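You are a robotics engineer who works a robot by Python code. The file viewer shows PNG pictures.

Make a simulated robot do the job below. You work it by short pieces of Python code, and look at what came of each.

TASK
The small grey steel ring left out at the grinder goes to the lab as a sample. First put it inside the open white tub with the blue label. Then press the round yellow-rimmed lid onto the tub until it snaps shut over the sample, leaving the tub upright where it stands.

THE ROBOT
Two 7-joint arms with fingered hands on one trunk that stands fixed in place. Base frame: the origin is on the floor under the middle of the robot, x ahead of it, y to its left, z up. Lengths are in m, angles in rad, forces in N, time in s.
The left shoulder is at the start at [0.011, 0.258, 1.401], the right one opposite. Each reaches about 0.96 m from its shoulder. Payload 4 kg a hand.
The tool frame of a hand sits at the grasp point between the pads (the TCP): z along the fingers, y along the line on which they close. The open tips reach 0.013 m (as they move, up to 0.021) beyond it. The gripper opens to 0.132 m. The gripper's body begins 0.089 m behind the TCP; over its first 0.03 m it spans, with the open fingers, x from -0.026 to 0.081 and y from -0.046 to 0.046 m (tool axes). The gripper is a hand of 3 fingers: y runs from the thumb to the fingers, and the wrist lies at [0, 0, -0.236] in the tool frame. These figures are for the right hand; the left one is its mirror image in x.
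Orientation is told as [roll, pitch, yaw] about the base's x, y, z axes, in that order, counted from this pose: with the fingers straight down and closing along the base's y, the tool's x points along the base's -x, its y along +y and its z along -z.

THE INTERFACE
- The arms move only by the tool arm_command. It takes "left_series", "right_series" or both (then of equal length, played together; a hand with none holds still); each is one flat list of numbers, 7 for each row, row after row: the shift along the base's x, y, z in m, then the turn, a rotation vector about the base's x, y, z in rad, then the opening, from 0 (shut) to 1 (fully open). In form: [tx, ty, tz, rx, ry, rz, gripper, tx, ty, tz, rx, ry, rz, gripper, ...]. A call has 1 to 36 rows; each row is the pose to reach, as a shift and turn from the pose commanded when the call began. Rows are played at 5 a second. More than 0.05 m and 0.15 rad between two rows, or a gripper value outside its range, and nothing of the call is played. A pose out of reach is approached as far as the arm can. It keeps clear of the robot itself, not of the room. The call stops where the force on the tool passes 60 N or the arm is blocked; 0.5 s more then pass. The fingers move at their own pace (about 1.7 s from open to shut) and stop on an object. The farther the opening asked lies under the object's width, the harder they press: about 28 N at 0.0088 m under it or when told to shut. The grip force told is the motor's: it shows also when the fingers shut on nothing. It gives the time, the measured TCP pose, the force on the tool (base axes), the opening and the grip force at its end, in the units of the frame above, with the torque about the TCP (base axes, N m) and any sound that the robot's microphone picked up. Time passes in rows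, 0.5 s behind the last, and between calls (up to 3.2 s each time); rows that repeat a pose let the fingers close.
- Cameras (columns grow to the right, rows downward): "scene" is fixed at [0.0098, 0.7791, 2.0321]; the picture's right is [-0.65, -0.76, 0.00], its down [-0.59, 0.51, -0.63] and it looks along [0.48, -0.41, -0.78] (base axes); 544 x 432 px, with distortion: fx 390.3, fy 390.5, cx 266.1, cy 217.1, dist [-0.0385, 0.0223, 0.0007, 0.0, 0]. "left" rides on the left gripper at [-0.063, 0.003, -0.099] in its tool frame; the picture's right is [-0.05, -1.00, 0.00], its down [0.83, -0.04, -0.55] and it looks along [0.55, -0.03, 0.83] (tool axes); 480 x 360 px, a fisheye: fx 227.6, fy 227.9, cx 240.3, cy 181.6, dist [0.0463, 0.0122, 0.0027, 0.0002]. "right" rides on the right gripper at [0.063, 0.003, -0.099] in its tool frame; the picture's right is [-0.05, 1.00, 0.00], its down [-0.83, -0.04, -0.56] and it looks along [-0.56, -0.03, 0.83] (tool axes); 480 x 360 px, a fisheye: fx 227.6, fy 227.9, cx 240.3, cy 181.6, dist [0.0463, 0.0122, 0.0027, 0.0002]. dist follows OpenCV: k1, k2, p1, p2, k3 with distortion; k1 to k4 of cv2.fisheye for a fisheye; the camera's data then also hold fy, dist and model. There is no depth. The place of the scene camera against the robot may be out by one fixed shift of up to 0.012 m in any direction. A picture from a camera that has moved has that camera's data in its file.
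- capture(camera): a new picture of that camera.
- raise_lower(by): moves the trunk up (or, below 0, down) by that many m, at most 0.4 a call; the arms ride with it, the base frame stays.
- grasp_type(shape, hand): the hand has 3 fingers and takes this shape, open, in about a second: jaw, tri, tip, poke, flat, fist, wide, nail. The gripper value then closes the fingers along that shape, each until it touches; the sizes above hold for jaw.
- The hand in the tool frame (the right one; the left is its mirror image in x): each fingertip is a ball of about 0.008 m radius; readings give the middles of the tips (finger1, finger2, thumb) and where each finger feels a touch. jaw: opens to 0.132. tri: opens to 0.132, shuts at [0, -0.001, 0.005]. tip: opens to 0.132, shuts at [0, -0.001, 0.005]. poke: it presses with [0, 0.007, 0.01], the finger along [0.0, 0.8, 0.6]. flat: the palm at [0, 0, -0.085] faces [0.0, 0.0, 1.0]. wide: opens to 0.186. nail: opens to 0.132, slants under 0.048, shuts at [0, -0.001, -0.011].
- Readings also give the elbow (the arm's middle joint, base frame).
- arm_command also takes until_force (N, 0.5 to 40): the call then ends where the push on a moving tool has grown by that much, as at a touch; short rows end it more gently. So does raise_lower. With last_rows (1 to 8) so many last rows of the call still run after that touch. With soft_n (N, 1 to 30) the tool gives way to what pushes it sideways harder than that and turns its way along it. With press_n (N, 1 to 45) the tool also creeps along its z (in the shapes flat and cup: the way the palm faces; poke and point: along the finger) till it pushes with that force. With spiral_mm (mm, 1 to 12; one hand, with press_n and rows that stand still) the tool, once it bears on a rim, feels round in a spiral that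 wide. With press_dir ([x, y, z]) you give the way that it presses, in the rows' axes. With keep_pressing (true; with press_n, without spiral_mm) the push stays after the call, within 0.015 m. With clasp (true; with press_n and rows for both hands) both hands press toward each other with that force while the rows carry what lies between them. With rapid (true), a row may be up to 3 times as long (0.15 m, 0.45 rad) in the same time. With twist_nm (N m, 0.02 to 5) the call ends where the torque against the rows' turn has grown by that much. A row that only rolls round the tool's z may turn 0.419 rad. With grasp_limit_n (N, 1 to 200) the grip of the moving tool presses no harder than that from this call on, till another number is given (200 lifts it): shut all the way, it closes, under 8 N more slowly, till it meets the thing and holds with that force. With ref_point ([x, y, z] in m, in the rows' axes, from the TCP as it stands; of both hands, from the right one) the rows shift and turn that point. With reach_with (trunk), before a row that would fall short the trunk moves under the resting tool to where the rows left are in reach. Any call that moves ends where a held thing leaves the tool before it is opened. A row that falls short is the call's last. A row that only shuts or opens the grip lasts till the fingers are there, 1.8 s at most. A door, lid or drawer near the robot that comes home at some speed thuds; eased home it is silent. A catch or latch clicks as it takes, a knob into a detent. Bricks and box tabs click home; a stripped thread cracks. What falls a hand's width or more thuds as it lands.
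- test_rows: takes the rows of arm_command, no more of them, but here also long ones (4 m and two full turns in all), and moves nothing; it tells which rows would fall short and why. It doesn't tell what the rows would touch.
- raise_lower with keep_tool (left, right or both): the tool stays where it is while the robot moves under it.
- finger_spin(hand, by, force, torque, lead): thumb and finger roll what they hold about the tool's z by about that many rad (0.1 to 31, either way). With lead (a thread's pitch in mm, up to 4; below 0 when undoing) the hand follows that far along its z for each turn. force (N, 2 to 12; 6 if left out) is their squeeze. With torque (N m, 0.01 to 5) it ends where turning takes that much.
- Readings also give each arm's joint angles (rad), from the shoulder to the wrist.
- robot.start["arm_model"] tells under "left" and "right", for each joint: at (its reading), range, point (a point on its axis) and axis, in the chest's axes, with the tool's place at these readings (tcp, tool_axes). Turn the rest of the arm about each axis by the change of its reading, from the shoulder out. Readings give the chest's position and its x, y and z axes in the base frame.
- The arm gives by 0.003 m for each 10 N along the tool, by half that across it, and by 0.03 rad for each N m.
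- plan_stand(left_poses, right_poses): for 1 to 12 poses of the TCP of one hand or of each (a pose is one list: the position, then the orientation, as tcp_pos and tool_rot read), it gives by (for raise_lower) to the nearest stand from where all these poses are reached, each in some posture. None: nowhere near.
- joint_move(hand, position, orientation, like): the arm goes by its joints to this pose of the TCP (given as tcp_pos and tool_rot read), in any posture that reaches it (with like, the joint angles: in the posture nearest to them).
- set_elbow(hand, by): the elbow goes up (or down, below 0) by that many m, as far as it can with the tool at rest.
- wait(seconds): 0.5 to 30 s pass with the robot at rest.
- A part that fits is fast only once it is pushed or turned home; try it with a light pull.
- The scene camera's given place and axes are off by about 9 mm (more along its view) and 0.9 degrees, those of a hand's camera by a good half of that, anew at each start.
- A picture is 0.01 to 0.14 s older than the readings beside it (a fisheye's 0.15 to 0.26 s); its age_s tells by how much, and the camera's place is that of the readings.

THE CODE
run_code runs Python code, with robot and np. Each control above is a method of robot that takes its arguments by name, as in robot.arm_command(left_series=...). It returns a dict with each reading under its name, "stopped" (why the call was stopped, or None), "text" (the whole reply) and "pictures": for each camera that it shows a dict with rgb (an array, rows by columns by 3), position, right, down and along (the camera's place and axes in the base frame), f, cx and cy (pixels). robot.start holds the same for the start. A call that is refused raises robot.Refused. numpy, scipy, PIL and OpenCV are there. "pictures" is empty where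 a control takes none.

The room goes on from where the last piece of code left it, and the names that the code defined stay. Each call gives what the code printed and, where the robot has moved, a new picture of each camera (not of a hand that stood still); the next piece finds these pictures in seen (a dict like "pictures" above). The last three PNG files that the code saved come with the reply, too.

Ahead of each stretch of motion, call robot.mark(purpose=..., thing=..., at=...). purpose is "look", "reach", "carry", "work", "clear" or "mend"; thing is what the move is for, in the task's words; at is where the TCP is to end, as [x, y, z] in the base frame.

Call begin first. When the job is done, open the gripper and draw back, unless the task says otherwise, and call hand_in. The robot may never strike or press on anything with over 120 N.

Request:
begin()

```text
The code runs in /workdir/runs/start0.
t: 0.0
left_tcp_pos: [0.3275, 0.4241, 1.5584]
left_tool_rot: [-0.002, 0.003, -0.001]
left_force: [-0.4, -0.3, -0.8]
left_wrist_torque: [-0.01, -0.03, 0.0]
left_gripper_width: 0.1318
left_grip_force: 0.0
left_shape: jaw
left_fingertips: [[-0.0122, 0.0743, 0.0052], [0.0122, 0.0748, 0.0045], [0.0, -0.0753, 0.0042]]
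left_joint angles: [0.243, 2.409, 0.094, 1.538, -0.721, 1.897, -1.52]
left_elbow: [-0.0182, 0.4835, 1.6557]
right_tcp_pos: [0.4142, 0.0272, 1.5586]
right_tool_rot: [0.0, 0.001, 0.002]
right_force: [-0.6, -0.3, 0.1]
right_wrist_torque: [0.04, 0.03, -0.04]
right_gripper_width: 0.132
right_grip_force: 0.0
right_shape: jaw
right_fingertips: [[0.0116, 0.0746, 0.0047], [-0.0109, 0.0736, 0.0061], [0.0004, -0.0746, 0.0032]]
right_joint angles: [2.281, 0.175, -1.354, 1.346, 2.232, -1.993, -0.175]
right_elbow: [0.2654, -0.2864, 1.627]
trunk travel left (down, up): [-0.425, 0.037]
chest position: [-0.026, 0.0019, 1.4011]
chest axes: [[1.0, 0.0, -0.006], [0.0, 1.0, -0.0017], [0.006, 0.0017, 1.0]]
at 0 s; pictures: scene, right, left
```

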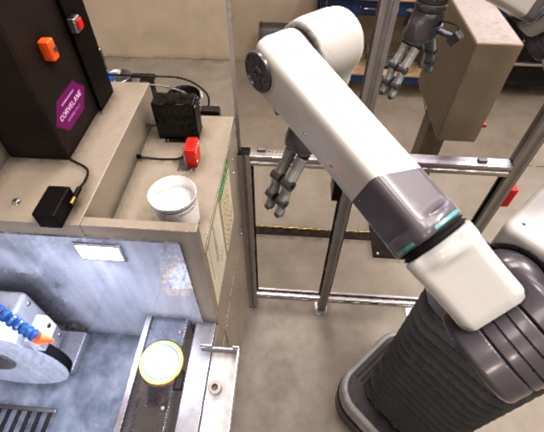

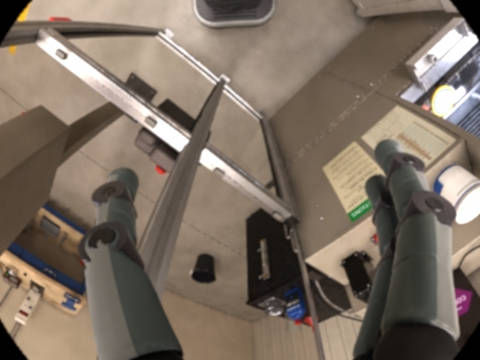

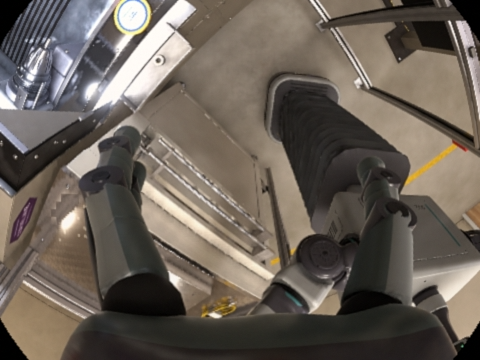

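```python
import cv2, json
from PIL import Image
S=robot.start
print({k:(v if k!='pictures' else None) for k,v in S.items() if k not in('text',)})
P0=S['pictures']
for c,p in P0.items():
    print(c,{k:v for k,v in p.items() if k!='rgb'})
def up(p,name,box=None,s=3):
    im=p['rgb'] if isinstance(p,dict) else p
    im=np.asarray(im).astype(np.uint8)
    if box: im=im[box[1]:box[3],box[0]:box[2]]
    im=cv2.resize(im,None,fx=s,fy=s,interpolation=cv2.INTER_CUBIC)
    Image.fromarray(im).save(name)
up(P0['scene'],'a.png',s=2.5)
up(P0['left'],'b.png',s=3)
up(P0['right'],'c.png',s=3)
```

```text
{'stopped': None, 't': 0.0, 'left_tcp_pos': [0.3275, 0.4241, 1.5584], 'left_tool_rot': [-0.002, 0.003, -0.001], 'left_force': [-0.4, -0.3, -0.8], 'left_wrist_torque': [-0.01, -0.03, 0.0], 'left_gripper_width': 0.1318, 'left_grip_force': 0.0, 'left_shape': 'jaw', 'left_fingertips': [[-0.0122, 0.0743, 0.0052], [0.0122, 0.0748, 0.0045], [0.0, -0.0753, 0.0042]], 'left_joint angles': [0.243, 2.409, 0.094, 1.538, -0.721, 1.897, -1.52], 'left_elbow': [-0.0182, 0.4835, 1.6557], 'right_tcp_pos': [0.4142, 0.0272, 1.5586], 'right_tool_rot': [0.0, 0.001, 0.002], 'right_force': [-0.6, -0.3, 0.1], 'right_wrist_torque': [0.04, 0.03, -0.04], 'right_gripper_width': 0.132, 'right_grip_force': 0.0, 'right_shape': 'jaw', 'right_fingertips': [[0.0116, 0.0746, 0.0047], [-0.0109, 0.0736, 0.0061], [0.0004, -0.0746, 0.0032]], 'right_joint angles': [2.281, 0.175, -1.354, 1.346, 2.232, -1.993, -0.175], 'right_elbow': [0.2654, -0.2864, 1.627], 'trunk travel left (down, up)': [-0.425, 0.037], 'chest position': [-0.026, 0.0019, 1.4011], 'chest axes': [[1.0, 0.0, -0.006], [0.0, 1.0, -0.0017], [0.006, 0.0017, 1.0]], 'pictures': None, 'arm_model': {'left': {'at': [0.24295, 2.40821, 0.0946, 1.53781, -0.72152, 1.8963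, -1.52036], 'range': [[-1.15192, 2.96706], [-0.40143, 2.56563], [-2.56563, 2.56563], [0.03491, 2.51327], [-2.86234, 2.86234], [-2.00713, 2.00713], [-3.00197, 3.00197]], 'point': [[0.0376, 0.1823, 0.0012], [0.0376, 0.2558, 0.0013], [0.0192, 0.3239, 0.0749], [0.0064, 0.4805, 0.256], [0.1122, 0.4958, 0.3173], [0.348, 0.4185, 0.3997], [0.3484, 0.4186, 0.3447]], 'axis': [[0.0, -1.0, -0.0017], [0.9702, -0.0004, 0.2423], [0.18, -0.6681, -0.7219], [0.253, 0.7407, -0.6224], [-0.9441, 0.0485, -0.3261], [0.0504, 0.9987, 0.0028], [-0.0067, -0.0024, 1.0]], 'slides': [False, False, False, False, False, False, False], 'tcp': [0.3496, 0.419, 0.1634], 'tool_axes': [[-1.0, 0.0, -0.0067], [0.0, 1.0, 0.0024], [0.0067, 0.0024, -1.0]]}, 'right': {'at': [2.28097, 0.17523, -1.35385, 1.34513, 2.23297, -1.99247, -0.17401], 'range': [[-1.15192, 2.96706], [-0.40143, 2.56563], [-2.56563, 2.56563], [0.03491, 2.51327], [-2.86234, 2.86234], [-2.00713, 2.00713], [-3.00197, 3.00197]], 'point': [[0.0376, -0.187, 0.0006], [0.0376, -0.2606, 0.0004], [0.1136, -0.2784, 0.0659], [0.2904, -0.2898, 0.2275], [0.3319, -0.1951, 0.2945], [0.4354, 0.0209, 0.3994], [0.4358, 0.021, 0.3444]], 'axis': [[0.0, -1.0, -0.0017], [0.6533, 0.0013, -0.7571], [0.7455, -0.1754, 0.643], [-0.6664, -0.2132, 0.7145], [0.1554, 0.8975, 0.4127], [0.9848, -0.1733, 0.0062], [0.0067, 0.0026, -1.0]], 'slides': [False, False, False, False, False, False, False], 'tcp': [0.437, 0.0215, 0.1631], 'tool_axes': [[-1.0, 0.0002, -0.0067], [0.0001, 1.0, 0.0026], [0.0067, 0.0026, -1.0]]}}}
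scene {'position': array([0.0098, 0.7791, 2.0321]), 'right': array([-0.6539, -0.7566,  0.    ]), 'down': array([-0.5871,  0.5075, -0.6307]), 'along': array([ 0.4772, -0.4124, -0.776 ]), 'f': 390.3, 'cx': 266.1, 'cy': 217.1, 'fy': 390.5, 'dist': array([-0.0385,  0.0223,  0.0007,  0.    ,  0.    ]), 'model': 'radial', 'age_s': 0.037}
right {'position': array([0.3522, 0.0305, 1.6588]), 'right': array([ 5.090e-02,  9.987e-01, -5.000e-04]), 'down': array([ 0.8309, -0.0421,  0.555 ]), 'along': array([ 0.5542, -0.0286, -0.8319]), 'f': 227.6, 'cx': 240.3, 'cy': 181.6, 'fy': 227.9, 'dist': array([0.0463, 0.0122, 0.0027, 0.0002]), 'model': 'fisheye', 'age_s': 0.232}
left {'position': array([0.3897, 0.4262, 1.6558]), 'right': array([ 0.052 , -0.9986,  0.0023]), 'down': array([-0.8304, -0.0419,  0.5556]), 'along': array([-0.5547, -0.0309, -0.8315]), 'f': 227.6, 'cx': 240.3, 'cy': 181.6, 'fy': 227.9, 'dist': array([0.0463, 0.0122, 0.0027, 0.0002]), 'model': 'fisheye', 'age_s': 0.165}
at 0 s; pictures: a.png, b.png, c.png
```

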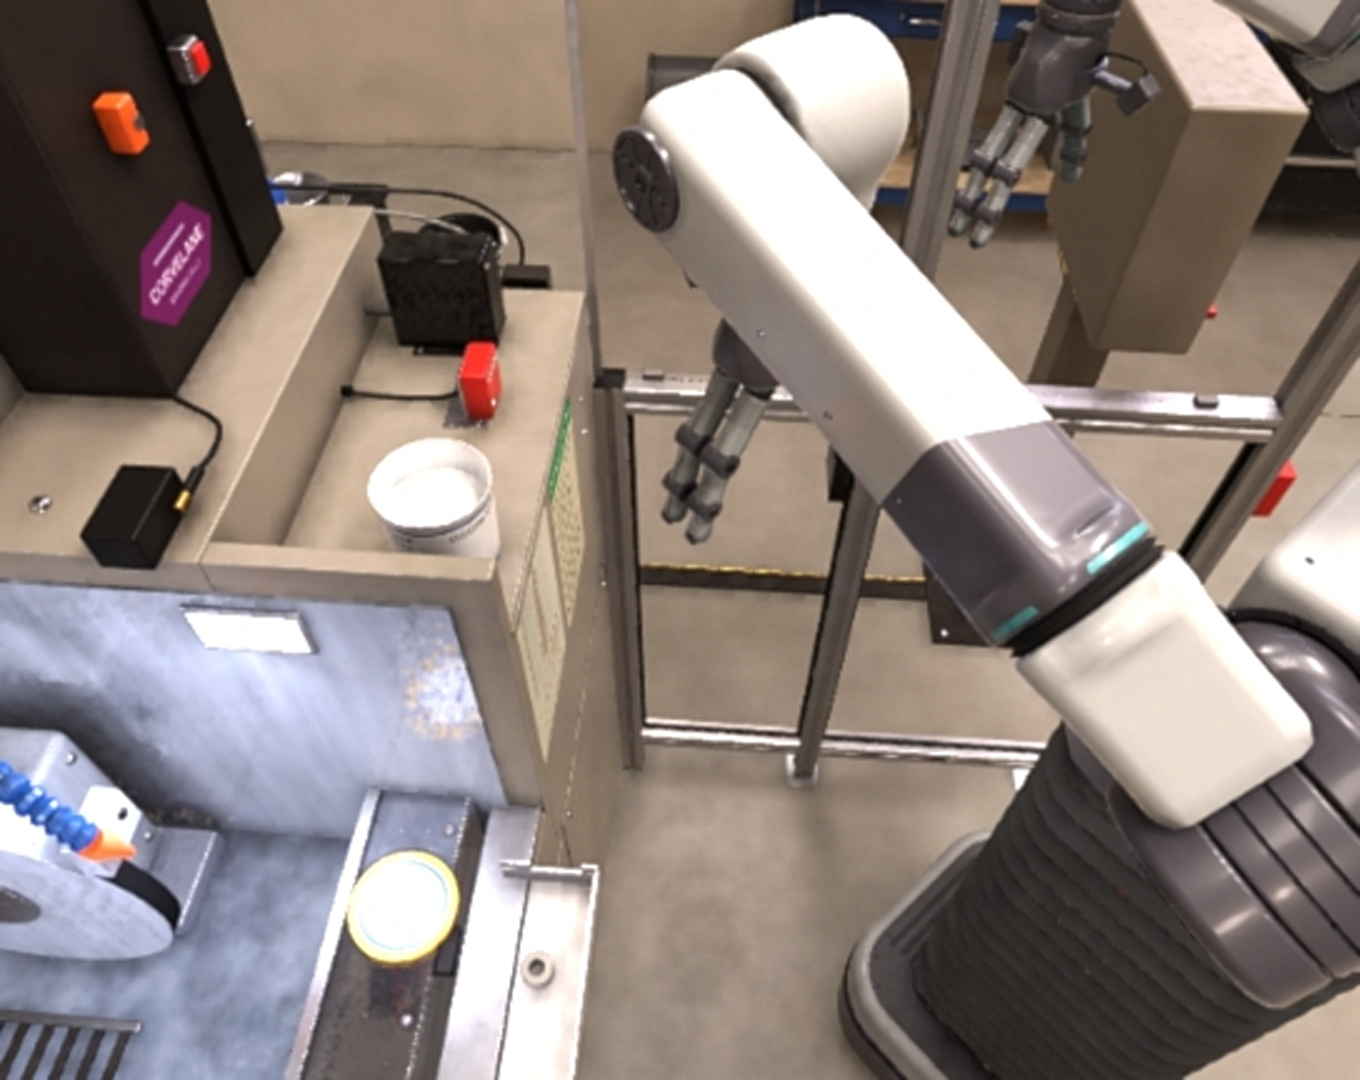

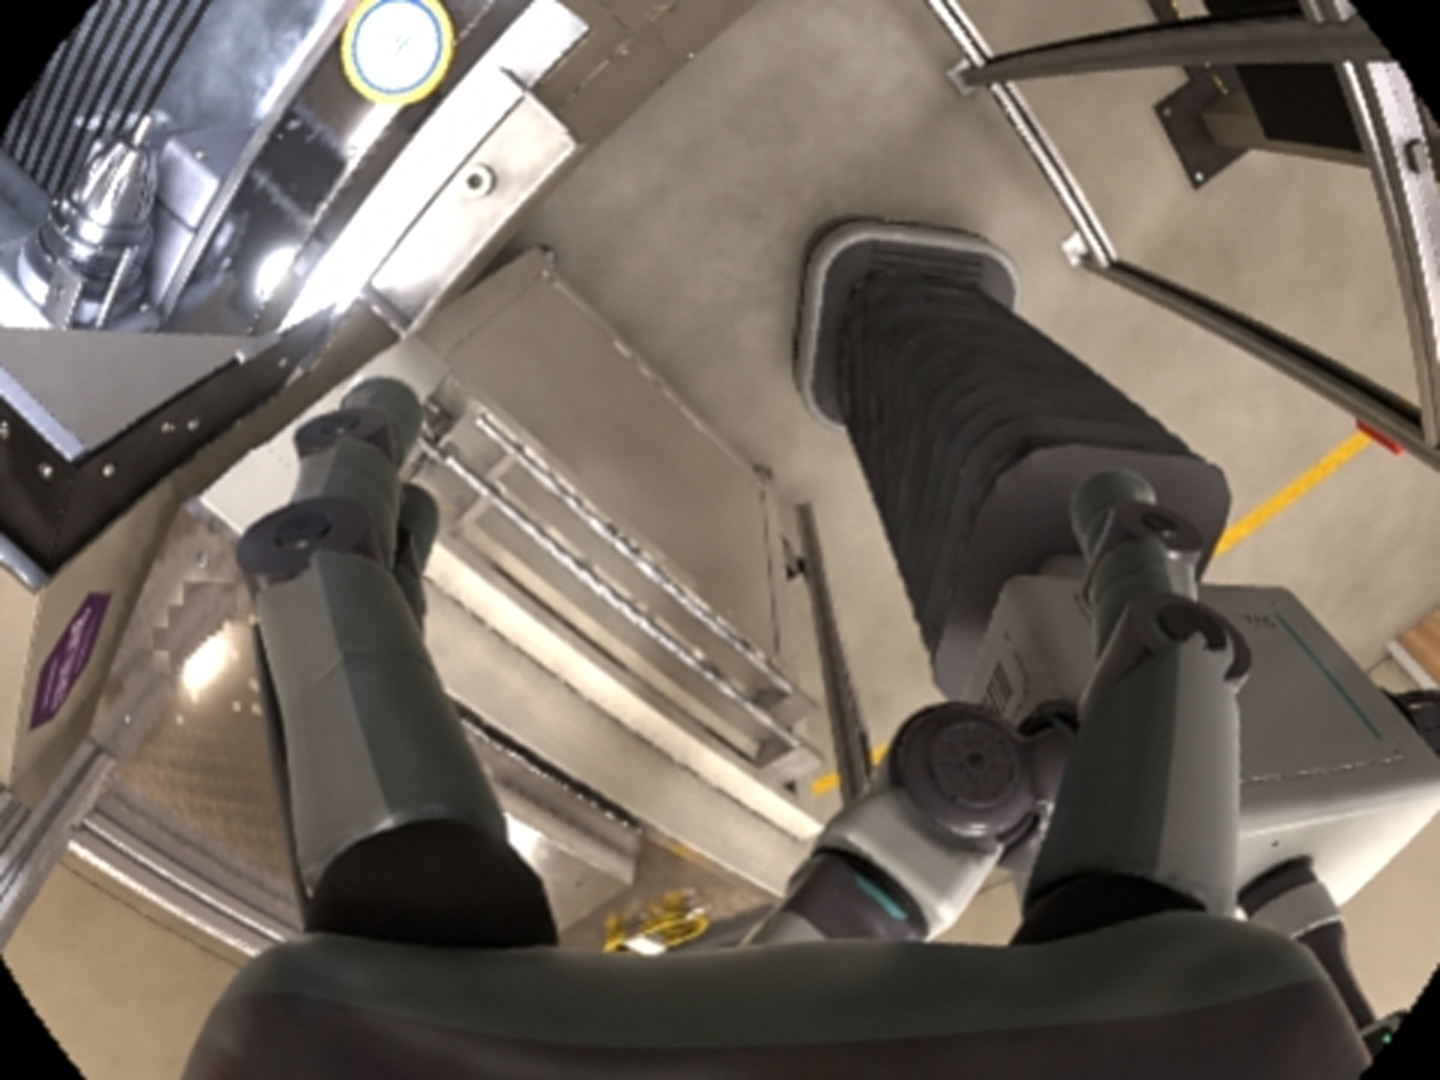

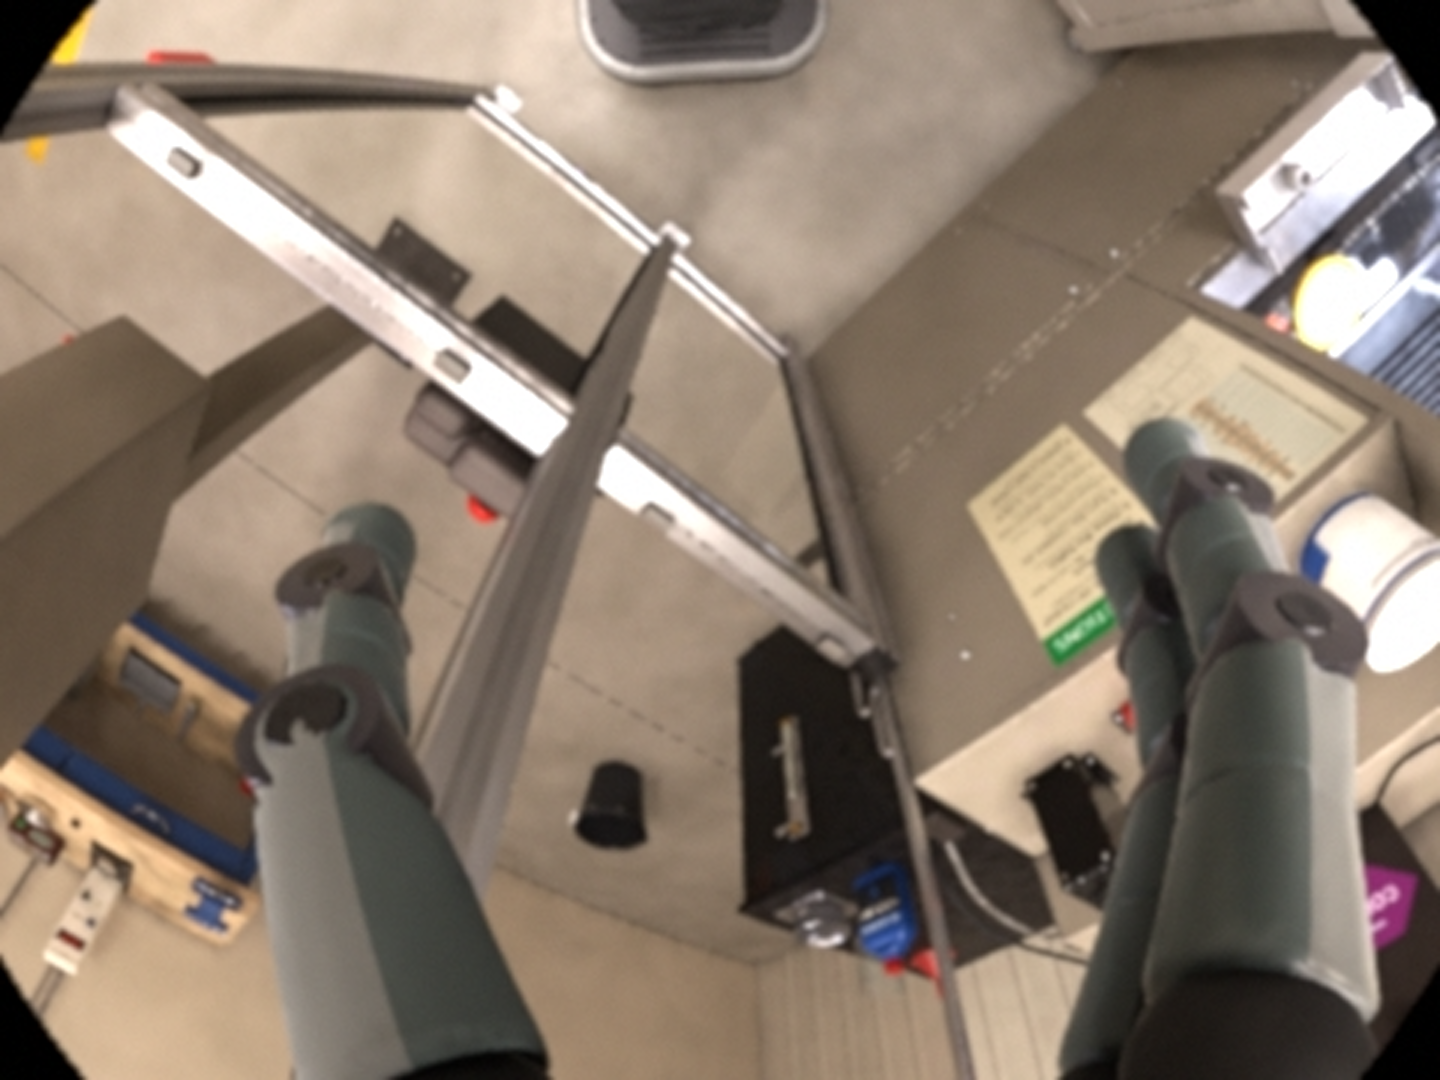

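```python
def ray(p,uv):
    K=np.array([[p['f'],0,p['cx']],[0,p['fy'],p['cy']],[0,0,1.]])
    pts=np.array(uv,float).reshape(1,1,2)
    if p['model']=='fisheye':
        xd=(uv[0]-p['cx'])/p['f']; yd=(uv[1]-p['cy'])/p['fy']
        td=np.hypot(xd,yd); k=p['dist']; t=td
        for _ in range(30):
            g=t*(1+k[0]*t**2+k[1]*t**4+k[2]*t**6+k[3]*t**8)-td
            dg=1+3*k[0]*t**2+5*k[1]*t**4+7*k[2]*t**6+9*k[3]*t**8
            t-=g/dg
        d=np.array([np.sin(t)*xd/max(td,1e-9),np.sin(t)*yd/max(td,1e-9),np.cos(t)])
    else:
        n=cv2.undistortPoints(pts,K,np.array(p['dist'],float)).ravel()
        d=np.array([n[0],n[1],1.])
    d=d[0]*np.array(p['right'])+d[1]*np.array(p['down'])+d[2]*np.array(p['along'])
    return np.array(p['position'],float),d/np.linalg.norm(d)
def proj(p,X):
    X=np.atleast_2d(np.array(X,float))-np.array(p['position'])
    c=np.stack([X@np.array(p['right']),X@np.array(p['down']),X@np.array(p['along'])],1)
    k=p['dist']
    if p['model']=='fisheye':
        r=np.hypot(c[:,0],c[:,1]); t=np.arctan2(r,c[:,2])
        td=t*(1+k[0]*t**2+k[1]*t**4+k[2]*t**6+k[3]*t**8)
        s=td/np.maximum(r,1e-9)
        return np.stack([p['cx']+p['f']*c[:,0]*s,p['cy']+p['fy']*c[:,1]*s],1)
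    x=c[:,0]/c[:,2]; y=c[:,1]/c[:,2]; r2=x*x+y*y
    g=1+k[0]*r2+k[1]*r2**2+k[4]*r2**3
    xd=x*g+2*k[2]*x*y+k[3]*(r2+2*x*x); yd=y*g+k[2]*(r2+2*y*y)+2*k[3]*x*y
    return np.stack([p['cx']+p['f']*xd,p['cy']+p['fy']*yd],1)
def tri(obs):
    A=np.zeros((3,3));b=np.zeros(3);R=[]
    for p,uv in obs:
        o,d=ray(p,uv);M=np.eye(3)-np.outer(d,d);A+=M;b+=M@o;R.append((o,M))
    X=np.linalg.solve(A,b)
    return X.round(4),[round(float(np.linalg.norm(M@(X-o))),4) for o,M in R]
def onz(p,uv,z):
    o,d=ray(p,uv);return o+d*(z-o[2])/d[2]
sc,lf,rt=P0['scene'],P0['left'],P0['right']
def U(x,y,s): return ((x+.5)/s-.5,(y+.5)/s-.5)
print('ring',tri([(sc,U(538,967,2.5)),(lf,U(478,180,3)),(rt,U(1300,177,3))]))
print('ring',tri([(sc,U(538,967,2.5)),(lf,U(478,180,3))]))
print('lid',tri([(sc,U(403,905,2.5)),(lf,U(397,46,3)),(rt,U(1335,303,3))]))
print('lid',tri([(sc,U(403,905,2.5)),(lf,U(397,46,3))]))
print('tub',tri([(sc,U(431,482,2.5)),(rt,U(1412,612,3))]))
up(sc,'a.png',(120,300,260,432),8)
up(sc,'b.png',(110,120,250,250),8)
up(lf,'c.png',(90,0,230,130),8)
```

```text
ring (array([0.3392, 0.6814, 0.9529]), [0.014, 0.0161, 0.0146])
ring (array([0.3419, 0.6824, 0.9012]), [0.0019, 0.0019])
lid (array([0.4775, 0.7534, 0.9807]), [0.015, 0.0197, 0.0165])
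lid (array([0.4911, 0.7601, 0.9194]), [0.0017, 0.0017])
tub (array([0.6197, 0.5435, 1.3749]), [0.0073, 0.0073])
at 0 s; pictures: a.png, b.png, c.png
```

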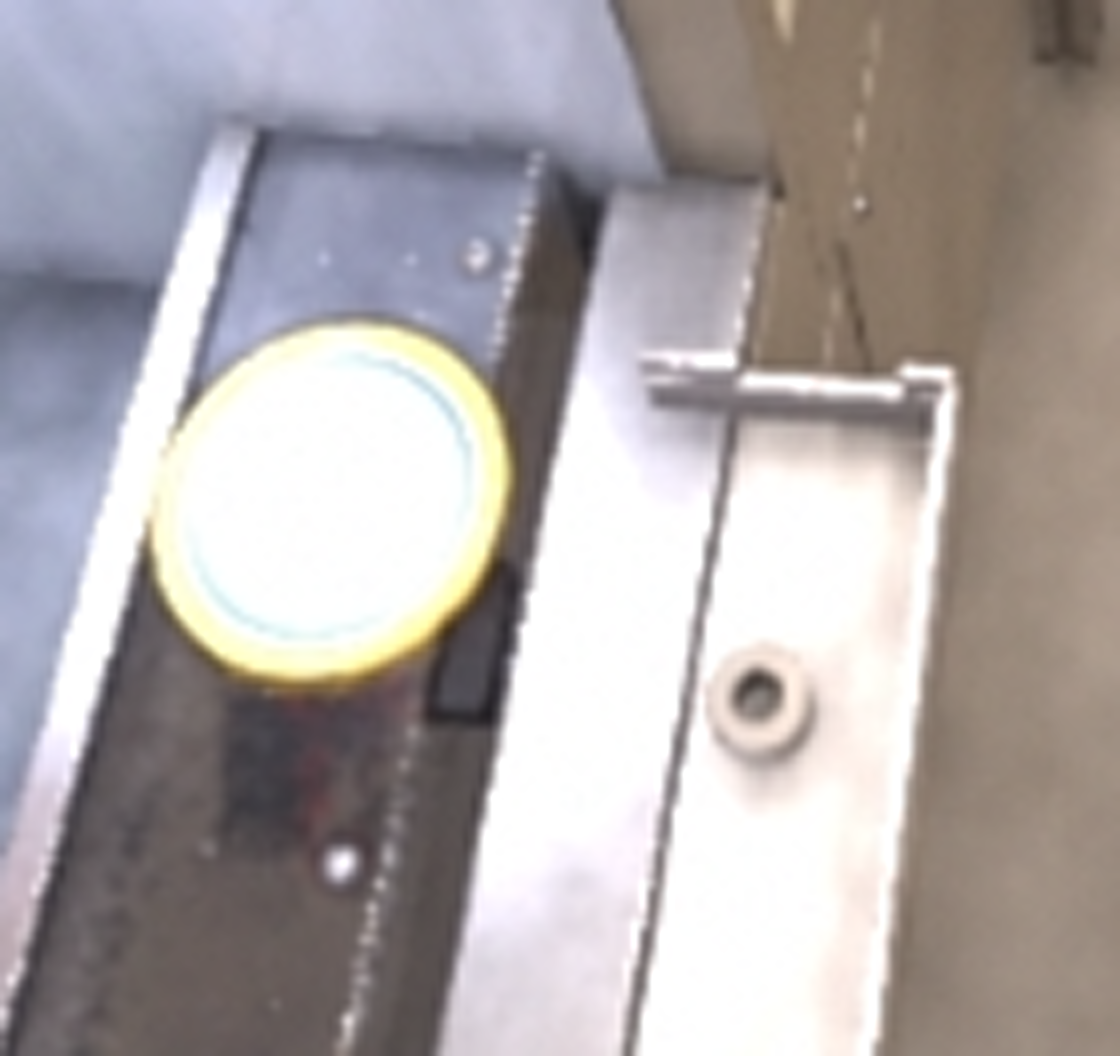

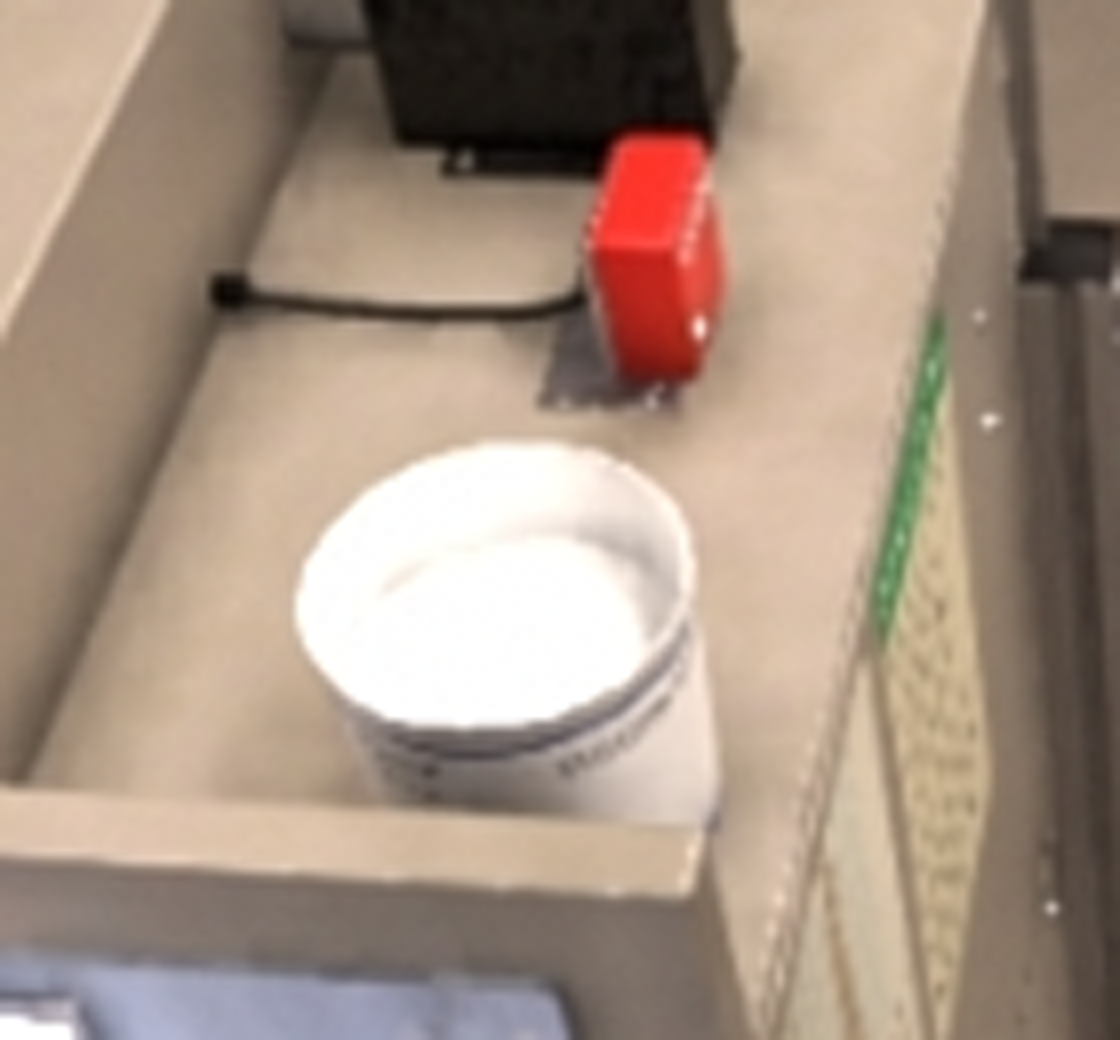

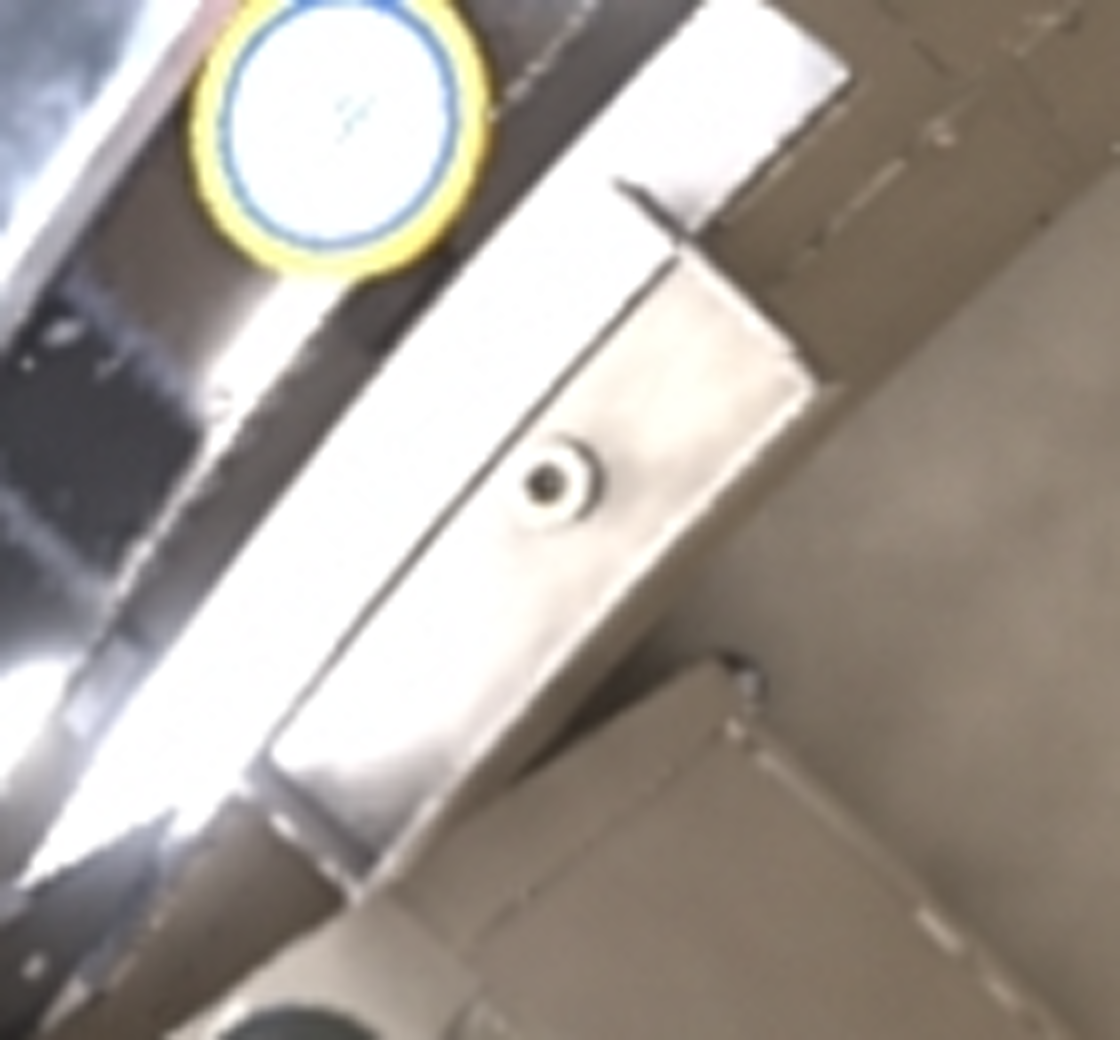

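```python
def crop(p,name,box,s,grid=10,pts=None,gamma=1.0):
    im=np.asarray(p['rgb']).astype(np.uint8)[box[1]:box[3],box[0]:box[2]]
    if gamma!=1.0: im=(255*(im/255.)**gamma).astype(np.uint8)
    im=cv2.resize(im,None,fx=s,fy=s,interpolation=cv2.INTER_CUBIC).copy()
    for x in range((box[0]//grid+1)*grid,box[2],grid):
        X=int((x-box[0]+.5)*s); cv2.line(im,(X,0),(X,8),(0,255,0),1); cv2.putText(im,str(x),(X-12,20),0,0.4,(0,255,0),1)
    for y in range((box[1]//grid+1)*grid,box[3],grid):
        Y=int((y-box[1]+.5)*s); cv2.line(im,(0,Y),(8,Y),(0,255,0),1); cv2.putText(im,str(y),(10,Y+4),0,0.4,(0,255,0),1)
    if pts is not None:
        for u,v in np.atleast_2d(pts):
            cv2.circle(im,(int(round((u-box[0]+.5)*s)),int(round((v-box[1]+.5)*s))),2,(255,0,0),-1)
    Image.fromarray(im).save(name)
def Rtool(rot):
    from scipy.spatial.transform import Rotation as Ro
    return Ro.from_euler('xyz',rot).as_matrix()@np.diag([-1,1,-1.])
from scipy.spatial.transform import Rotation as Ro
def tips(r,h):
    return np.array(r[h+'_tcp_pos'])+np.array(r[h+'_fingertips'])@Rtool(r[h+'_tool_rot']).T
T=np.vstack([tips(S,'left'),tips(S,'right')])
print(T, proj(sc,T))
crop(sc,'a.png',(250,30,450,230),6,pts=proj(sc,T))
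crop(rt,'b.png',(340,0,480,240),6,pts=proj(rt,T))
print(proj(lf,T[:3]),proj(rt,T[3:]))
crop(lf,'c.png',(60,100,440,260),4,pts=proj(lf,T[:3]))
```

```text
[[ 0.33975818  0.49837723  1.55301483]
 [ 0.3153609   0.49890303  1.55378703]
 [ 0.32741254  0.3487918   1.55435063]
 [ 0.40244613  0.10177664  1.5539116 ]
 [ 0.42494667  0.10082164  1.5524891 ]
 [ 0.413946   -0.04740066  1.5554004 ]] [[264.06425813 196.50401056]
 [273.62143623 204.8021434 ]
 [331.71456058 159.45639681]
 [384.36823854  90.97783329]
 [376.30464608  86.93647757]
 [420.4190793   64.9220201 ]]
[[103.49356543 147.47658598]
 [112.11969992 184.9576361 ]
 [366.60452    179.2045179 ]] [[373.31413836 146.46921526]
 [362.23099912 179.09520289]
 [113.91182071 176.84617795]]
at 0 s; pictures: a.png, b.png, c.png
```

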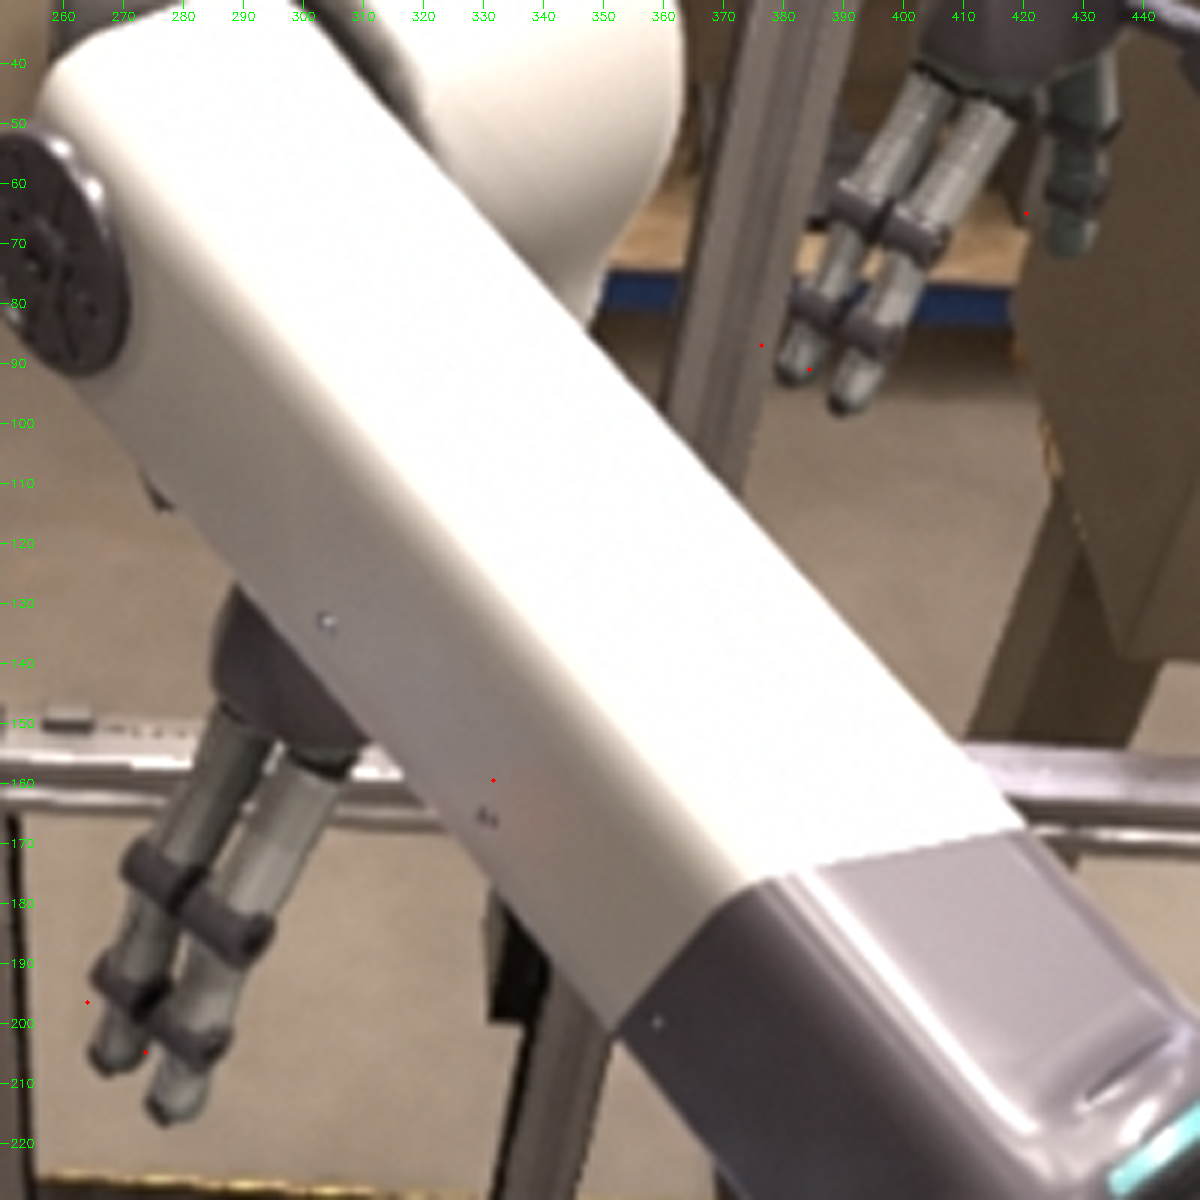

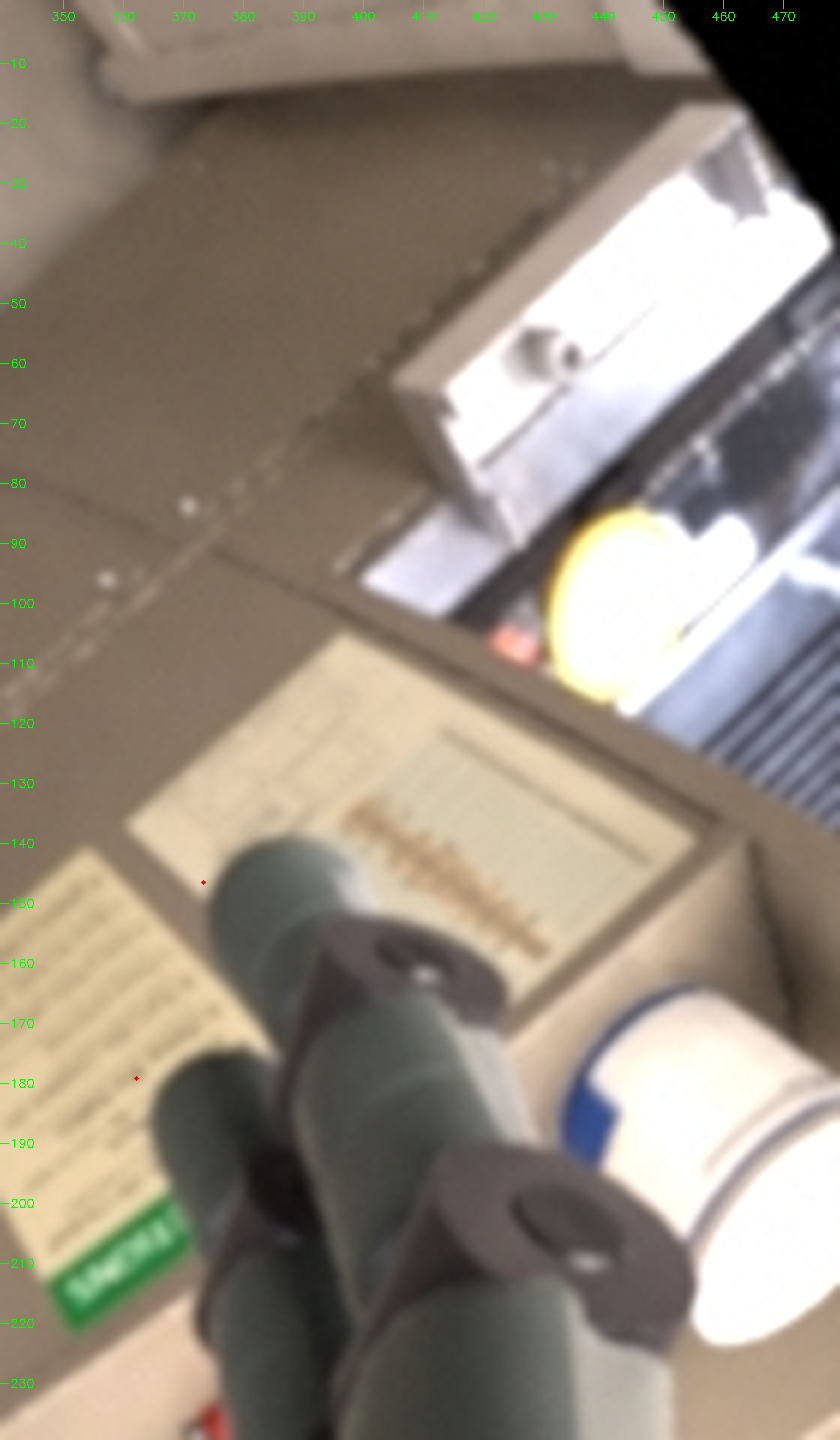

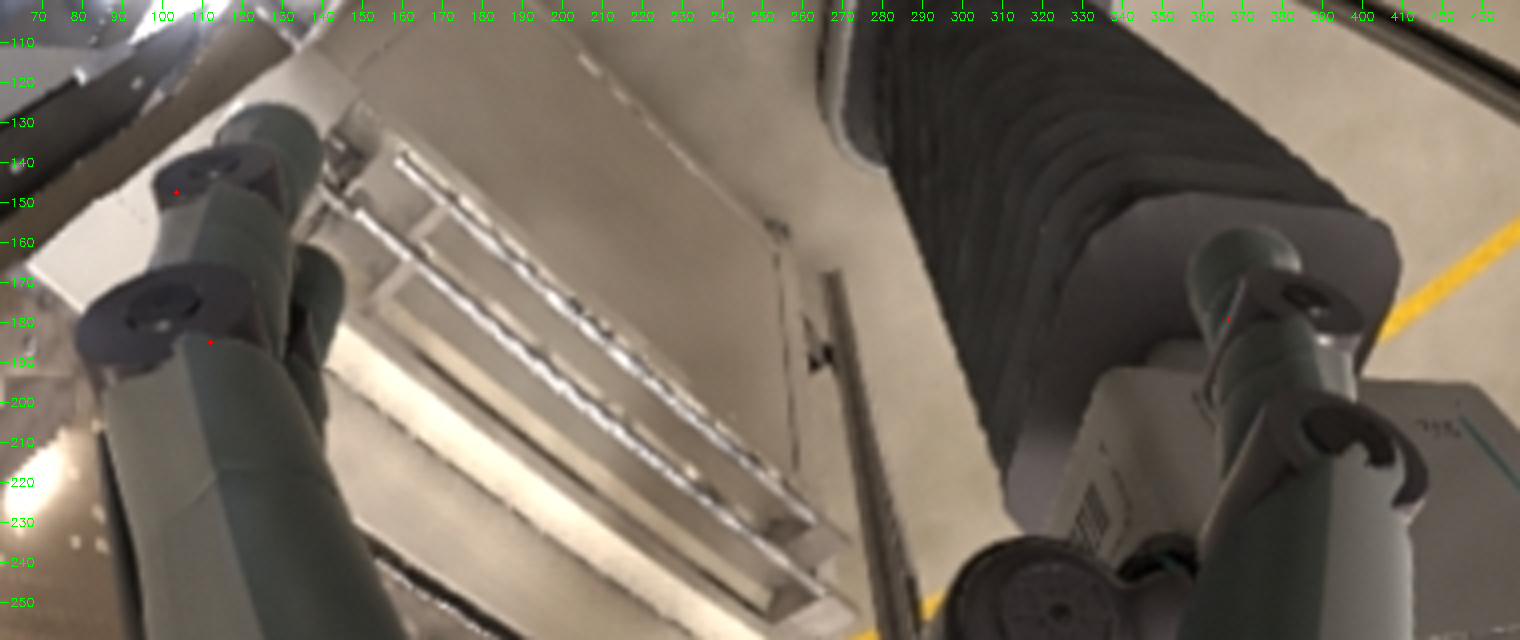

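```python
crop(sc,'a.png',(200,100,420,330),5)
crop(rt,'b.png',(140,0,400,280),4)
crop(lf,'c.png',(240,0,480,170),5)
```

```text
at 0 s; pictures: a.png, b.png, c.png
```

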